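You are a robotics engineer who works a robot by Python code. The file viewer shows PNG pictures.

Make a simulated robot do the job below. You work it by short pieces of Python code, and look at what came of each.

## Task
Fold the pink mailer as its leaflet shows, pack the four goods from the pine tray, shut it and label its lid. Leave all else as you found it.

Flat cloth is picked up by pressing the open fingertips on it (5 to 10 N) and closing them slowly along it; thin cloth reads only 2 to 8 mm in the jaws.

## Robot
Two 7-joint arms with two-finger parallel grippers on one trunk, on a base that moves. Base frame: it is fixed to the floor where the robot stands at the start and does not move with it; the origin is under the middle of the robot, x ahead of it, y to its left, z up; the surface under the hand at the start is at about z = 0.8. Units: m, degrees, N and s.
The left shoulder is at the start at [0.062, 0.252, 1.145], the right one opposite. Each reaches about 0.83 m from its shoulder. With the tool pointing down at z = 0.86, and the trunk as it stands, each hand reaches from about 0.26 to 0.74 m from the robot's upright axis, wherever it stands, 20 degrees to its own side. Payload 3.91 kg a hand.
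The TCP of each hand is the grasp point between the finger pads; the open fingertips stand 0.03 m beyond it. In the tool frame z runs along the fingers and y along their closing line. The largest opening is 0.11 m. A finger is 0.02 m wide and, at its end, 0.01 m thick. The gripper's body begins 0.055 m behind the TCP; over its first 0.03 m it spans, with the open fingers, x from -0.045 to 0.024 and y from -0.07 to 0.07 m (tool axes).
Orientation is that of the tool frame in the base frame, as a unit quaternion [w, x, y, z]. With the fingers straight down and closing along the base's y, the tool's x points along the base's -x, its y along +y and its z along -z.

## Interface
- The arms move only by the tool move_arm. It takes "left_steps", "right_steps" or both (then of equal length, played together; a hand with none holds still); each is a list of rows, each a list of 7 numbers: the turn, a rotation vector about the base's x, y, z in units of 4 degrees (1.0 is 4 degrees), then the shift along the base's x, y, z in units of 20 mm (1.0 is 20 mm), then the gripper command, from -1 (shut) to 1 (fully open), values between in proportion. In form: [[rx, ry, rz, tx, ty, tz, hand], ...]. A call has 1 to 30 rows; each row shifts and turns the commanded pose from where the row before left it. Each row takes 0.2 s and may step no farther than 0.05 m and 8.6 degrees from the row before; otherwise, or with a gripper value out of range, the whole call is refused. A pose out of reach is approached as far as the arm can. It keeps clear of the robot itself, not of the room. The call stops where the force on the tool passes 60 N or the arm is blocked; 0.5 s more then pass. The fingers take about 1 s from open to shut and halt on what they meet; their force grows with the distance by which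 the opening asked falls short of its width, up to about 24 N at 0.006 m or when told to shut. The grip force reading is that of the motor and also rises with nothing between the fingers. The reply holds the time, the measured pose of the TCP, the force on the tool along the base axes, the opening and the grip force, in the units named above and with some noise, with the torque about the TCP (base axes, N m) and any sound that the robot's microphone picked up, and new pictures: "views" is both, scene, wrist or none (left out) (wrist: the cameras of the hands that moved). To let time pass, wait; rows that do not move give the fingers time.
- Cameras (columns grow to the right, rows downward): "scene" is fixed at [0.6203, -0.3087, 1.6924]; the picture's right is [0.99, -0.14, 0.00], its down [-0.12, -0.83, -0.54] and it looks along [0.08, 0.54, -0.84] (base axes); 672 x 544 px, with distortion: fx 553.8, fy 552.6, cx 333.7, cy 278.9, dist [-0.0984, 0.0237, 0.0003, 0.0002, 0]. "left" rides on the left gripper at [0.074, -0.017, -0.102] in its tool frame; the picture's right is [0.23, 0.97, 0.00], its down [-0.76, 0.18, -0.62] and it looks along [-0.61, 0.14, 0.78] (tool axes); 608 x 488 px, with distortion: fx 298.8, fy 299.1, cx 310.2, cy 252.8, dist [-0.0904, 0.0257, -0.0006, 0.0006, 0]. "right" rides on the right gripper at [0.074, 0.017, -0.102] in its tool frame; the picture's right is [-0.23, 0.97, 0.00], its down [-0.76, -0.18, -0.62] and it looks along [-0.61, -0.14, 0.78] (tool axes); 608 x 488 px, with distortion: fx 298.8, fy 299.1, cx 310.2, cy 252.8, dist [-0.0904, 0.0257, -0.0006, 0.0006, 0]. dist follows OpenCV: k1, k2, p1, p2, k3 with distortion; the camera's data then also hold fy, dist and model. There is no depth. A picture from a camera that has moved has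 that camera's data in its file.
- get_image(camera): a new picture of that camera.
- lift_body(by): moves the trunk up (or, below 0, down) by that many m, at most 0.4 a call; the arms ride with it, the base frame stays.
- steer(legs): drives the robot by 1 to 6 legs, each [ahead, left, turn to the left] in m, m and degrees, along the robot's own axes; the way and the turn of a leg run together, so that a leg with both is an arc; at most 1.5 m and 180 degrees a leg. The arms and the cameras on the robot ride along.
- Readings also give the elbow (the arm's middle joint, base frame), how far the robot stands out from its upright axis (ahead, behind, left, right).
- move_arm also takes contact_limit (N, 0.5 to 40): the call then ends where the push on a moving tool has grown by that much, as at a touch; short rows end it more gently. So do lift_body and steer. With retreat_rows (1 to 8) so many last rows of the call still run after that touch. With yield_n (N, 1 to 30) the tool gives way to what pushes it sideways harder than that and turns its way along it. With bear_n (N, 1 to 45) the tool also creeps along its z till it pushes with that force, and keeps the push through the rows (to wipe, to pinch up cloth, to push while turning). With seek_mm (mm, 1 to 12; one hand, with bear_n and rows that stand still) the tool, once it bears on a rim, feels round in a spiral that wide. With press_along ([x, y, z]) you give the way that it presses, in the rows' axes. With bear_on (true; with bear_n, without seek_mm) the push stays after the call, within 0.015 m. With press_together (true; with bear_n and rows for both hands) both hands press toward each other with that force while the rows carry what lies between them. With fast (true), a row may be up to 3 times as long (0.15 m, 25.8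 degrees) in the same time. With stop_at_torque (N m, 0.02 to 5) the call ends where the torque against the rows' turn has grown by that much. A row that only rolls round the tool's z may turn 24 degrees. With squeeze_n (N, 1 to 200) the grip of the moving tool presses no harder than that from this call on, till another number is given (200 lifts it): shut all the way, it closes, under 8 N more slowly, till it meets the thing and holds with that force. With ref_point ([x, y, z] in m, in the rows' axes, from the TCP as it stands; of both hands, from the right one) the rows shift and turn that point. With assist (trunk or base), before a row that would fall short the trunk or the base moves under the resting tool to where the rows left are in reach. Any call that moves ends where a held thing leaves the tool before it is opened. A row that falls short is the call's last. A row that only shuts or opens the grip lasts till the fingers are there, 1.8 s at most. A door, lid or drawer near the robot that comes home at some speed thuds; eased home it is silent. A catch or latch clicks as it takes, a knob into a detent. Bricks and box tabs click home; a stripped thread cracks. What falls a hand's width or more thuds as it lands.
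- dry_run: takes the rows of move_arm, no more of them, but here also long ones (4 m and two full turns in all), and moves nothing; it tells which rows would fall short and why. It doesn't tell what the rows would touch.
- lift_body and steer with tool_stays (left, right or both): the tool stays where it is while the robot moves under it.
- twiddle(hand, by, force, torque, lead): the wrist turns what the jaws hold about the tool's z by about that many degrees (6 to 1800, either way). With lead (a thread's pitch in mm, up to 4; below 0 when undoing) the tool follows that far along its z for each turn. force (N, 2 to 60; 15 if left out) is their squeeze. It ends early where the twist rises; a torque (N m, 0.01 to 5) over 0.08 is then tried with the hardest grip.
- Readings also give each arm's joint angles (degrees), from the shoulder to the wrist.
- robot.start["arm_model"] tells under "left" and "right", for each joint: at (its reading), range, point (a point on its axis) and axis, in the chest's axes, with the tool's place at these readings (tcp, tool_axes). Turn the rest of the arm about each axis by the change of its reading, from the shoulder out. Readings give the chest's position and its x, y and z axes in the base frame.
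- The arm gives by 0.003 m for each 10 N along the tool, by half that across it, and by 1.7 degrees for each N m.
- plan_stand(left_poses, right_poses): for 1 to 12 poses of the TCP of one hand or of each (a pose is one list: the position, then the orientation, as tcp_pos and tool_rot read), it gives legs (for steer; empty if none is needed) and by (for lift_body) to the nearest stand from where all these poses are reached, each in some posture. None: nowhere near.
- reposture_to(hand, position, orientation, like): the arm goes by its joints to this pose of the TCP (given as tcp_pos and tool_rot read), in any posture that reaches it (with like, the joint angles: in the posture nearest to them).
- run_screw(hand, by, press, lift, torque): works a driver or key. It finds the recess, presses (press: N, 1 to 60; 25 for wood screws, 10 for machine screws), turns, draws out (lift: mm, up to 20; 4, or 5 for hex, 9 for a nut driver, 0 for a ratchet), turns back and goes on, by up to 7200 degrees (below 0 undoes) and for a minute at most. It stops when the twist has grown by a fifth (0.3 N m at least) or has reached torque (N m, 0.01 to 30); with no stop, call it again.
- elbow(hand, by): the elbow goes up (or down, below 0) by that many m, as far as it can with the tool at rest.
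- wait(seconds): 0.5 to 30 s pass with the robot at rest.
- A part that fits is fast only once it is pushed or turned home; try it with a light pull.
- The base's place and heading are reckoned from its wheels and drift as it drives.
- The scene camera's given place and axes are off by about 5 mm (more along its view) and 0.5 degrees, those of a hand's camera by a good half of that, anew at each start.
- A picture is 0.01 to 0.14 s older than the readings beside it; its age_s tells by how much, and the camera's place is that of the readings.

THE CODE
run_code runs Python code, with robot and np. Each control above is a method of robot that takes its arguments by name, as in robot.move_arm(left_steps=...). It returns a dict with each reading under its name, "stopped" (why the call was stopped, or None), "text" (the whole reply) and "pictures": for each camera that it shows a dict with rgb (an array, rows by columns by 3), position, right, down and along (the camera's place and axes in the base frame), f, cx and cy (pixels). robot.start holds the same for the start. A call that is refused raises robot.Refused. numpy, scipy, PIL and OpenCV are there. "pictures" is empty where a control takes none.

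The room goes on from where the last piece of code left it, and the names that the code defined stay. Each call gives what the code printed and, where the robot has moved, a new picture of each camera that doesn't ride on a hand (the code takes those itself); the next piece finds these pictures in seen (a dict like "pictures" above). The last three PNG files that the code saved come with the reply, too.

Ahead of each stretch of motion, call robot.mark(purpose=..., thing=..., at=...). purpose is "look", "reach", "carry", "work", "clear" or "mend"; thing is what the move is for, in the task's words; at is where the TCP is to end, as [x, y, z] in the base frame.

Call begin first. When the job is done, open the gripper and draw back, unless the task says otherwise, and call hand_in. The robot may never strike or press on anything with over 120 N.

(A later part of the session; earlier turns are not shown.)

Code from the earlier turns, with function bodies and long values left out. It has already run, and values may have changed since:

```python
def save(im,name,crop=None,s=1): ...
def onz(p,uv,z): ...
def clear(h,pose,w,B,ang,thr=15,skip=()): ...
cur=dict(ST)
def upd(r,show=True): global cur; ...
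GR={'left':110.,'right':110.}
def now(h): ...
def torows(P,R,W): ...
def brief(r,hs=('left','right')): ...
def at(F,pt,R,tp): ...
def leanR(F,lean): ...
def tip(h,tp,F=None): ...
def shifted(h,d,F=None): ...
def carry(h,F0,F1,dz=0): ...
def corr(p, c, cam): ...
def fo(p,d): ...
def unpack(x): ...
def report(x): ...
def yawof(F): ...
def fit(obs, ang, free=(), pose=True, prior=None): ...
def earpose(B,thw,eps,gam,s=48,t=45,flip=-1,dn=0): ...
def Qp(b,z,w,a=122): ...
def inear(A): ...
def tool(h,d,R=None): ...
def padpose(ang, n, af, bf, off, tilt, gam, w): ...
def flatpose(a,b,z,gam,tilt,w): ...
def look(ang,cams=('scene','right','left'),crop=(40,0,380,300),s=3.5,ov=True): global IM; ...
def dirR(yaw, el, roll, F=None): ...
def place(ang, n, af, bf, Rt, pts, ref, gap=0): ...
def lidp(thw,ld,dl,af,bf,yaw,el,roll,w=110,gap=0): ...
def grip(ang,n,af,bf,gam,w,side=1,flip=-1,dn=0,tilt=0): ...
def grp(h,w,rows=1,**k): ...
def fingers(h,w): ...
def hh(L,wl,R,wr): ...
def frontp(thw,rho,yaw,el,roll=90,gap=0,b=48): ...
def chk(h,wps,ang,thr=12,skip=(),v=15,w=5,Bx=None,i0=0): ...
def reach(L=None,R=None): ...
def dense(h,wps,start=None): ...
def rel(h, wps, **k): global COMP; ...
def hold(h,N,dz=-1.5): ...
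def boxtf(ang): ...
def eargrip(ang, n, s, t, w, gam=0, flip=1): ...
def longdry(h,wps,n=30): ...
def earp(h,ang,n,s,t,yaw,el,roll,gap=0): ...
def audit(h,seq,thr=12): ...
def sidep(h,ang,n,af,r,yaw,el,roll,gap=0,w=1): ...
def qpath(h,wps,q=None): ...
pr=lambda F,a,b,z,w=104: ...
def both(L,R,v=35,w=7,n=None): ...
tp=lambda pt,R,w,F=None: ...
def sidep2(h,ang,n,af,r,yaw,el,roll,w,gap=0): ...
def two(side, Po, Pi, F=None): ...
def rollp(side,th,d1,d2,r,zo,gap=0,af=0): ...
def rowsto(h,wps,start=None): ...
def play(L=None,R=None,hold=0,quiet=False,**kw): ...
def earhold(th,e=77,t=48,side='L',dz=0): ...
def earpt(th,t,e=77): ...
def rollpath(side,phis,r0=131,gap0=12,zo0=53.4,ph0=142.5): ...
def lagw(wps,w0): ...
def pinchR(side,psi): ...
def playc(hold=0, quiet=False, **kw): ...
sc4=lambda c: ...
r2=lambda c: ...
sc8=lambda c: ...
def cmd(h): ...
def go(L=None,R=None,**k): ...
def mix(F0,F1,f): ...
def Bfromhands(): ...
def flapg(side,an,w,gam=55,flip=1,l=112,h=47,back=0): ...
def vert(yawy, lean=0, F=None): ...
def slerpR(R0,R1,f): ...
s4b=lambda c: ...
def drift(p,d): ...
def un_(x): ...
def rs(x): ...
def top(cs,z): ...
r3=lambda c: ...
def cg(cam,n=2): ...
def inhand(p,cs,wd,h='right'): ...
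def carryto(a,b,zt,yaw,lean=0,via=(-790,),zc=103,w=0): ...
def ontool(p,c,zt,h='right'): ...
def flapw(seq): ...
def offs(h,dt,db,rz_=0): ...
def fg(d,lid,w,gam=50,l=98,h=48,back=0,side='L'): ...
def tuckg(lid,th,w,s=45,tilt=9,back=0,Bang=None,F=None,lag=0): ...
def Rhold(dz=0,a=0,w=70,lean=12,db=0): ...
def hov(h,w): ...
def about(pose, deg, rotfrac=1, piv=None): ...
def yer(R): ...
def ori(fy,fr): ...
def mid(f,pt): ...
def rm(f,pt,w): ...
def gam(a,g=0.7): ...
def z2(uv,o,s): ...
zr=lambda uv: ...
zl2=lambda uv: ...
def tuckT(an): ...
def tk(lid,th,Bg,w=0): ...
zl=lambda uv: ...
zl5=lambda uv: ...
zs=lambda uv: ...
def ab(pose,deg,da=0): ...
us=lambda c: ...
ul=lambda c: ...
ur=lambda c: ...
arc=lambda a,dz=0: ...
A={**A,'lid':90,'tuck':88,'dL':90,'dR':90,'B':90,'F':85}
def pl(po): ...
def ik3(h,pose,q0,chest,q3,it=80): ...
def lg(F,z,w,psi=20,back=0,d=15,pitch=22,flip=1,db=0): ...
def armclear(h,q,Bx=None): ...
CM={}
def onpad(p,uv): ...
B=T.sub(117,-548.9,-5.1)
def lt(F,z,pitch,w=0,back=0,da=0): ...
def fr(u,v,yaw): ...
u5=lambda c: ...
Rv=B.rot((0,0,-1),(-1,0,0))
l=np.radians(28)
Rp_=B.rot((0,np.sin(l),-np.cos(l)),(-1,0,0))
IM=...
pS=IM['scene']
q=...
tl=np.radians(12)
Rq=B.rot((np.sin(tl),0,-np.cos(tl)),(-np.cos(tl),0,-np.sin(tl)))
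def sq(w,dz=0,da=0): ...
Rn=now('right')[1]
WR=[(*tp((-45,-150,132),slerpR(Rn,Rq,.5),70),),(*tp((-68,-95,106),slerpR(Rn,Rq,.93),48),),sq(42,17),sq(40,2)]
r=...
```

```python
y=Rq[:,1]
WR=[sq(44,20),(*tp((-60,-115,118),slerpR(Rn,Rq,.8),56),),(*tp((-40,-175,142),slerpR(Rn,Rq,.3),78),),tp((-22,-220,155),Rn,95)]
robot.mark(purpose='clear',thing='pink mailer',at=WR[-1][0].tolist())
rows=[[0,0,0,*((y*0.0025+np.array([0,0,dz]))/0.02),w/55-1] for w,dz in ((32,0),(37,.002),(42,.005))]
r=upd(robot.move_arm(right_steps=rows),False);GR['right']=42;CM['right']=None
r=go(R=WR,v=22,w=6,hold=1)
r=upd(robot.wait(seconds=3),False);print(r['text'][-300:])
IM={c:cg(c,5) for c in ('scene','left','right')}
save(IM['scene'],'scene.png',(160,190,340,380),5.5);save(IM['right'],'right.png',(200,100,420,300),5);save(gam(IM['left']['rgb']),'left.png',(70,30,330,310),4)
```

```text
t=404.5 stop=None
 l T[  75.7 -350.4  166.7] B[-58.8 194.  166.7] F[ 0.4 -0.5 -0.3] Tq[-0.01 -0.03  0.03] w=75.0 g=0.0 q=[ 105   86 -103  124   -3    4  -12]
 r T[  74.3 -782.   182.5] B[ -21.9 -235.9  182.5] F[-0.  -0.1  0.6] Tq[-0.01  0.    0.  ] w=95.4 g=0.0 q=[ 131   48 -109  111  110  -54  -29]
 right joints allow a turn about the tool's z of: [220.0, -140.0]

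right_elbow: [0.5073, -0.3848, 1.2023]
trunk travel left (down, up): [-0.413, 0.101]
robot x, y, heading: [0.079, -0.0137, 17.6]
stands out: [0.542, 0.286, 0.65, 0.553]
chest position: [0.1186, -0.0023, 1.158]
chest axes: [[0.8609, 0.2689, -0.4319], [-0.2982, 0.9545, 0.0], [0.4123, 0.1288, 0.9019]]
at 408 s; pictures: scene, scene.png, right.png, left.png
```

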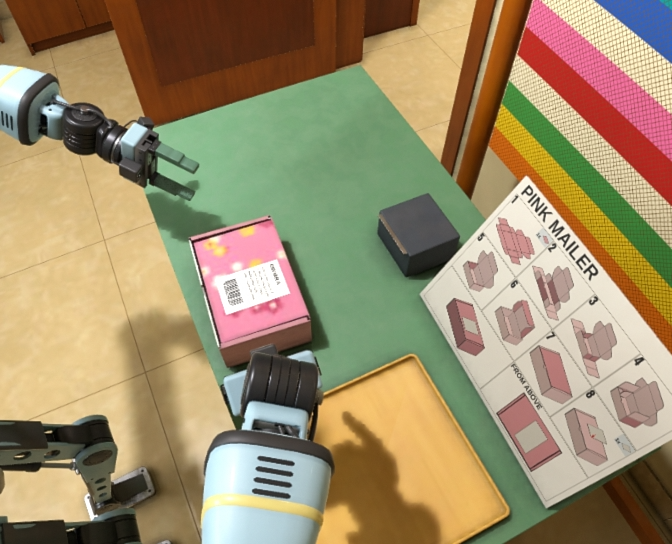

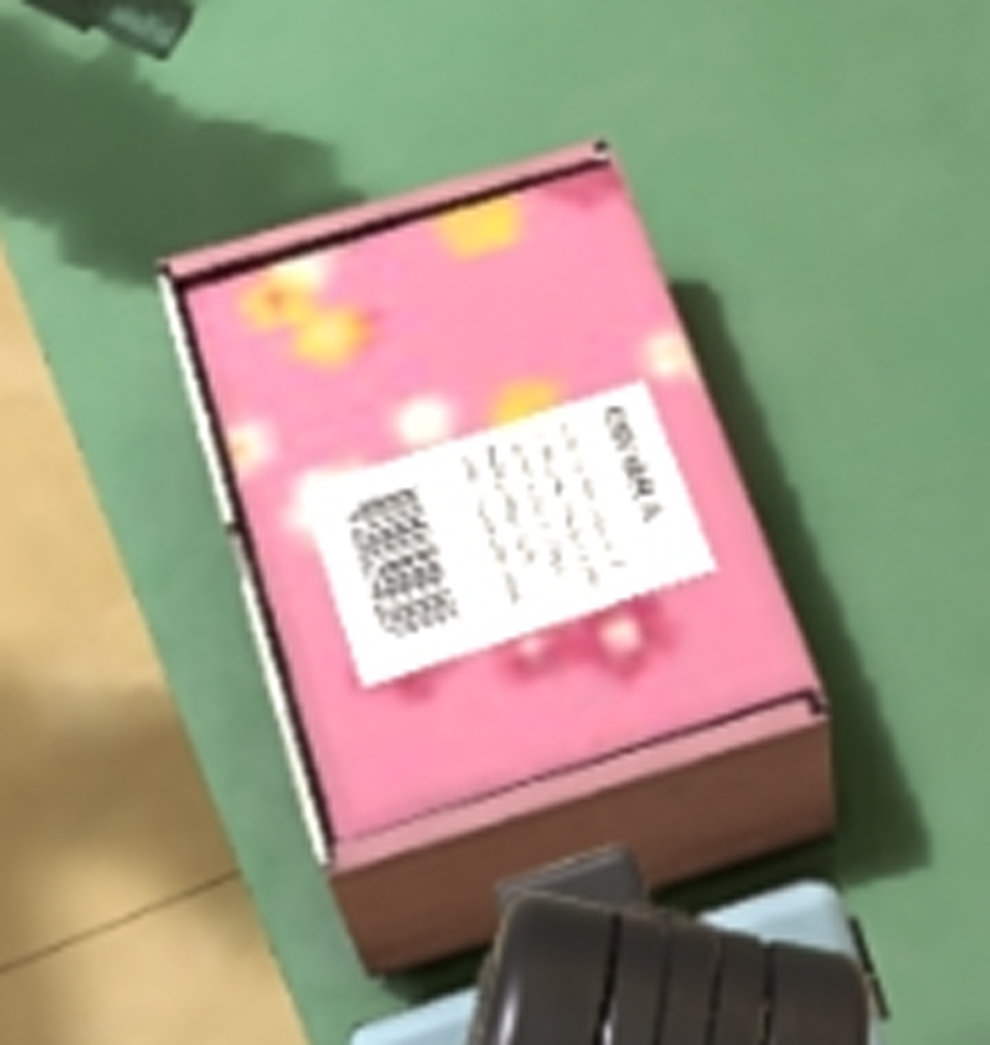

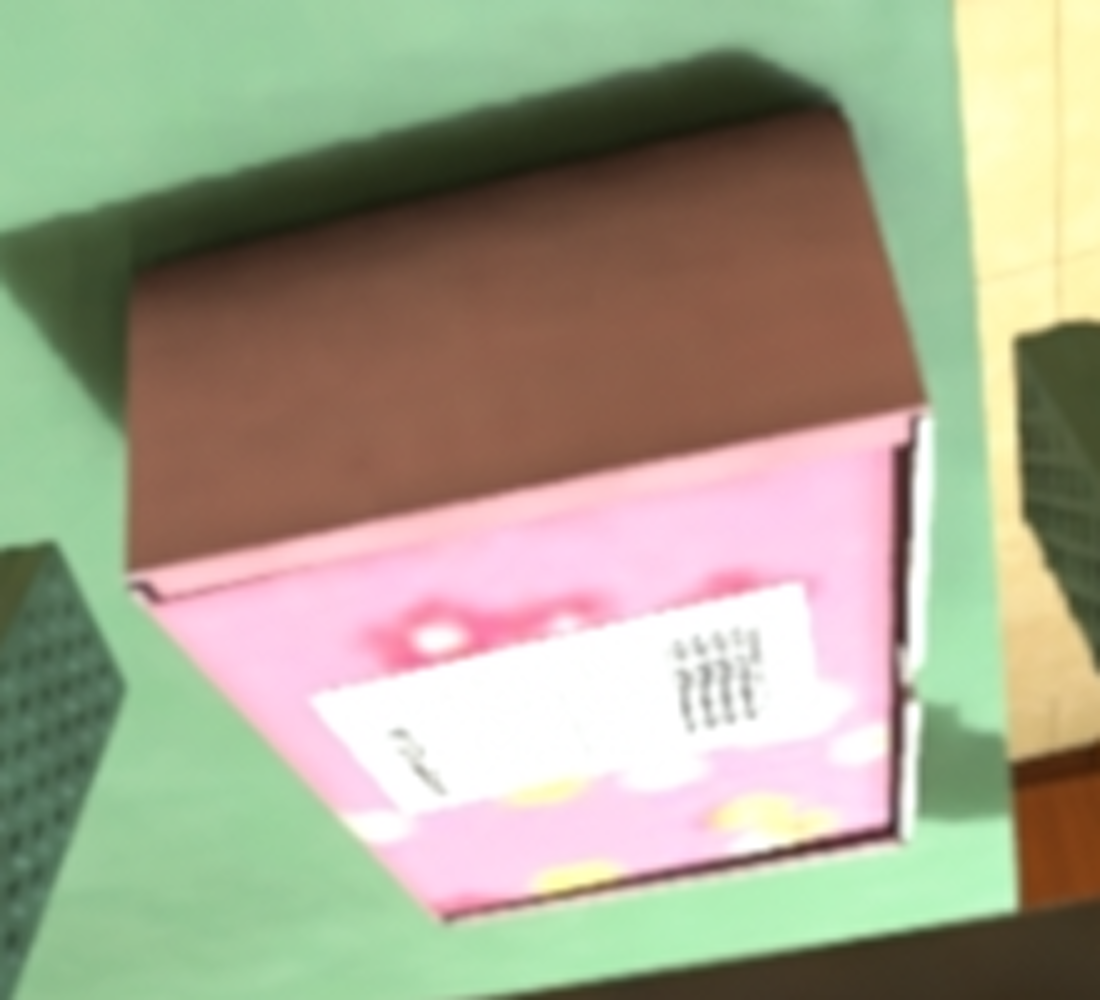

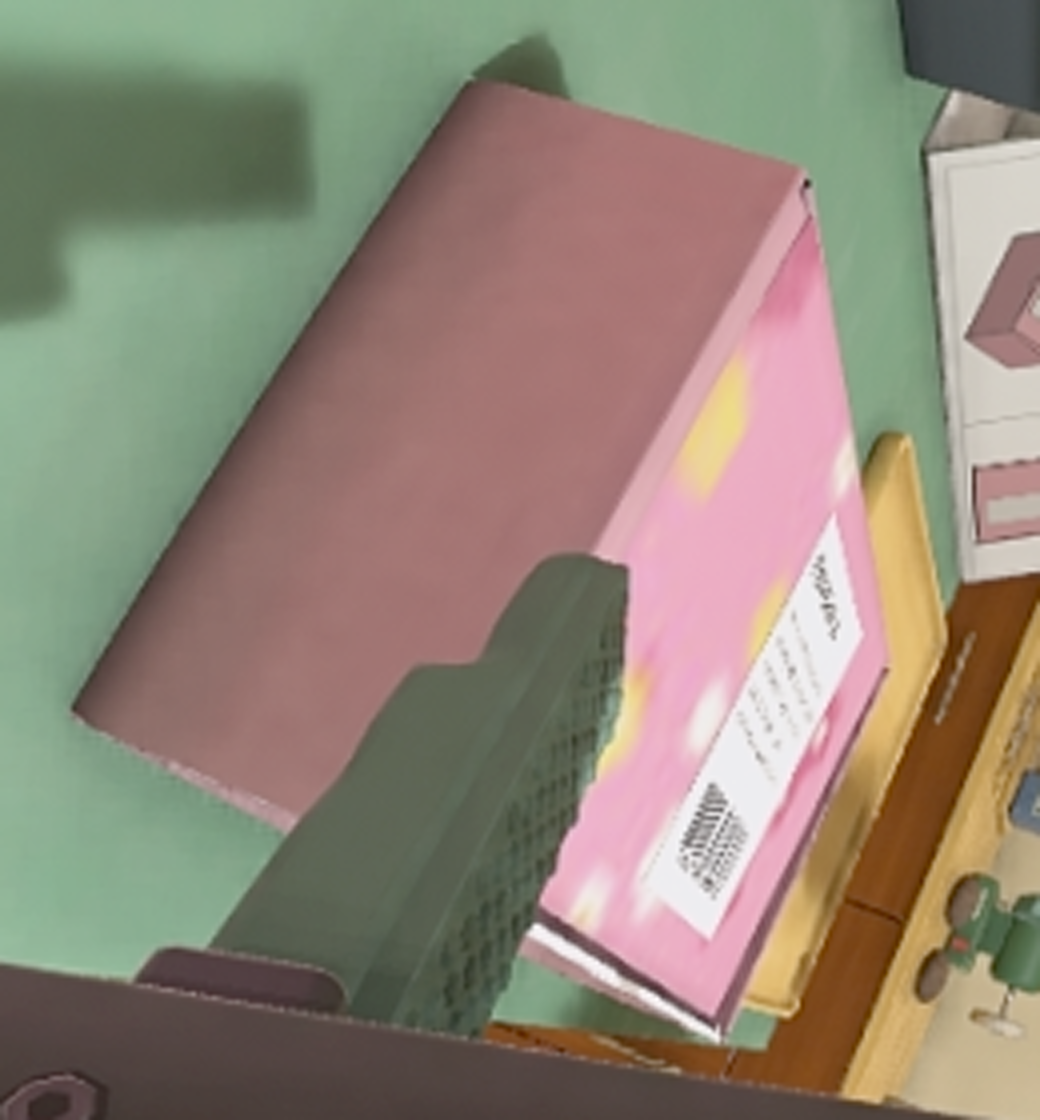

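```python
for h in ('left','right'): print(h,min(clear(h,now(h),cur[h+'_opening']*1000,B,{**A,'F':90},400,skip=()).items(),key=lambda kv:kv[1] if 'table' not in kv[0] else 999))
a0=robot.start['pictures']['scene']['rgb'];a1=IM['scene']['rgb']
save(np.concatenate([a0,a1],1),'scene.png')
```

```text
left ('f-:oL', 68)
right ('f+:oR', 125)
at 408 s; pictures: scene.png
```

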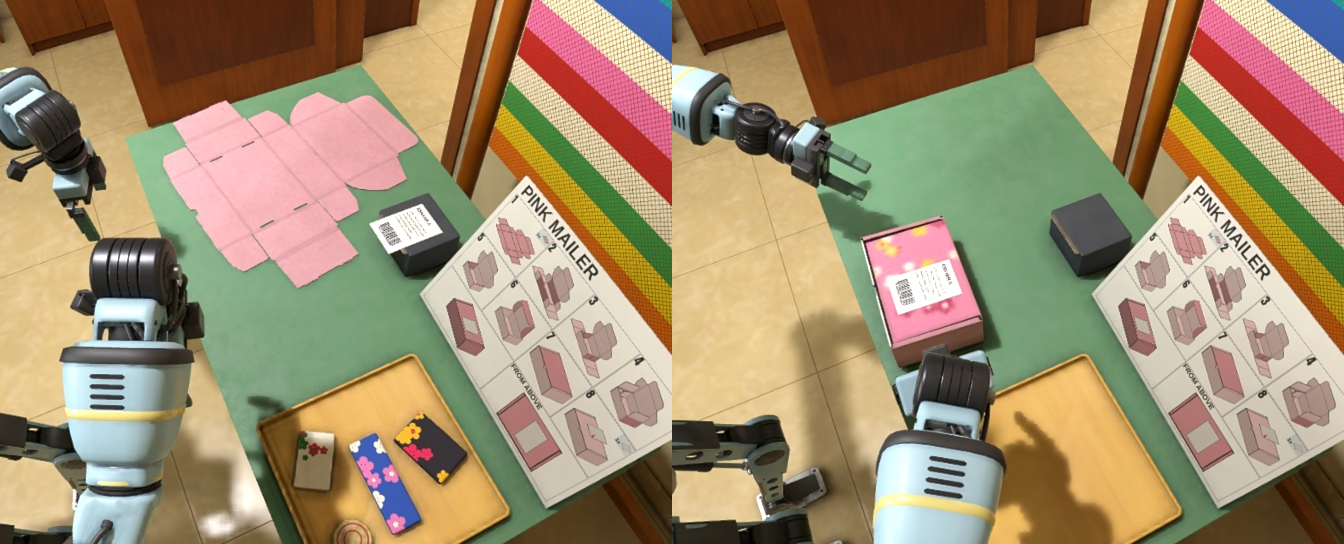

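Request:
hand_in()

```text
Handed in.
```

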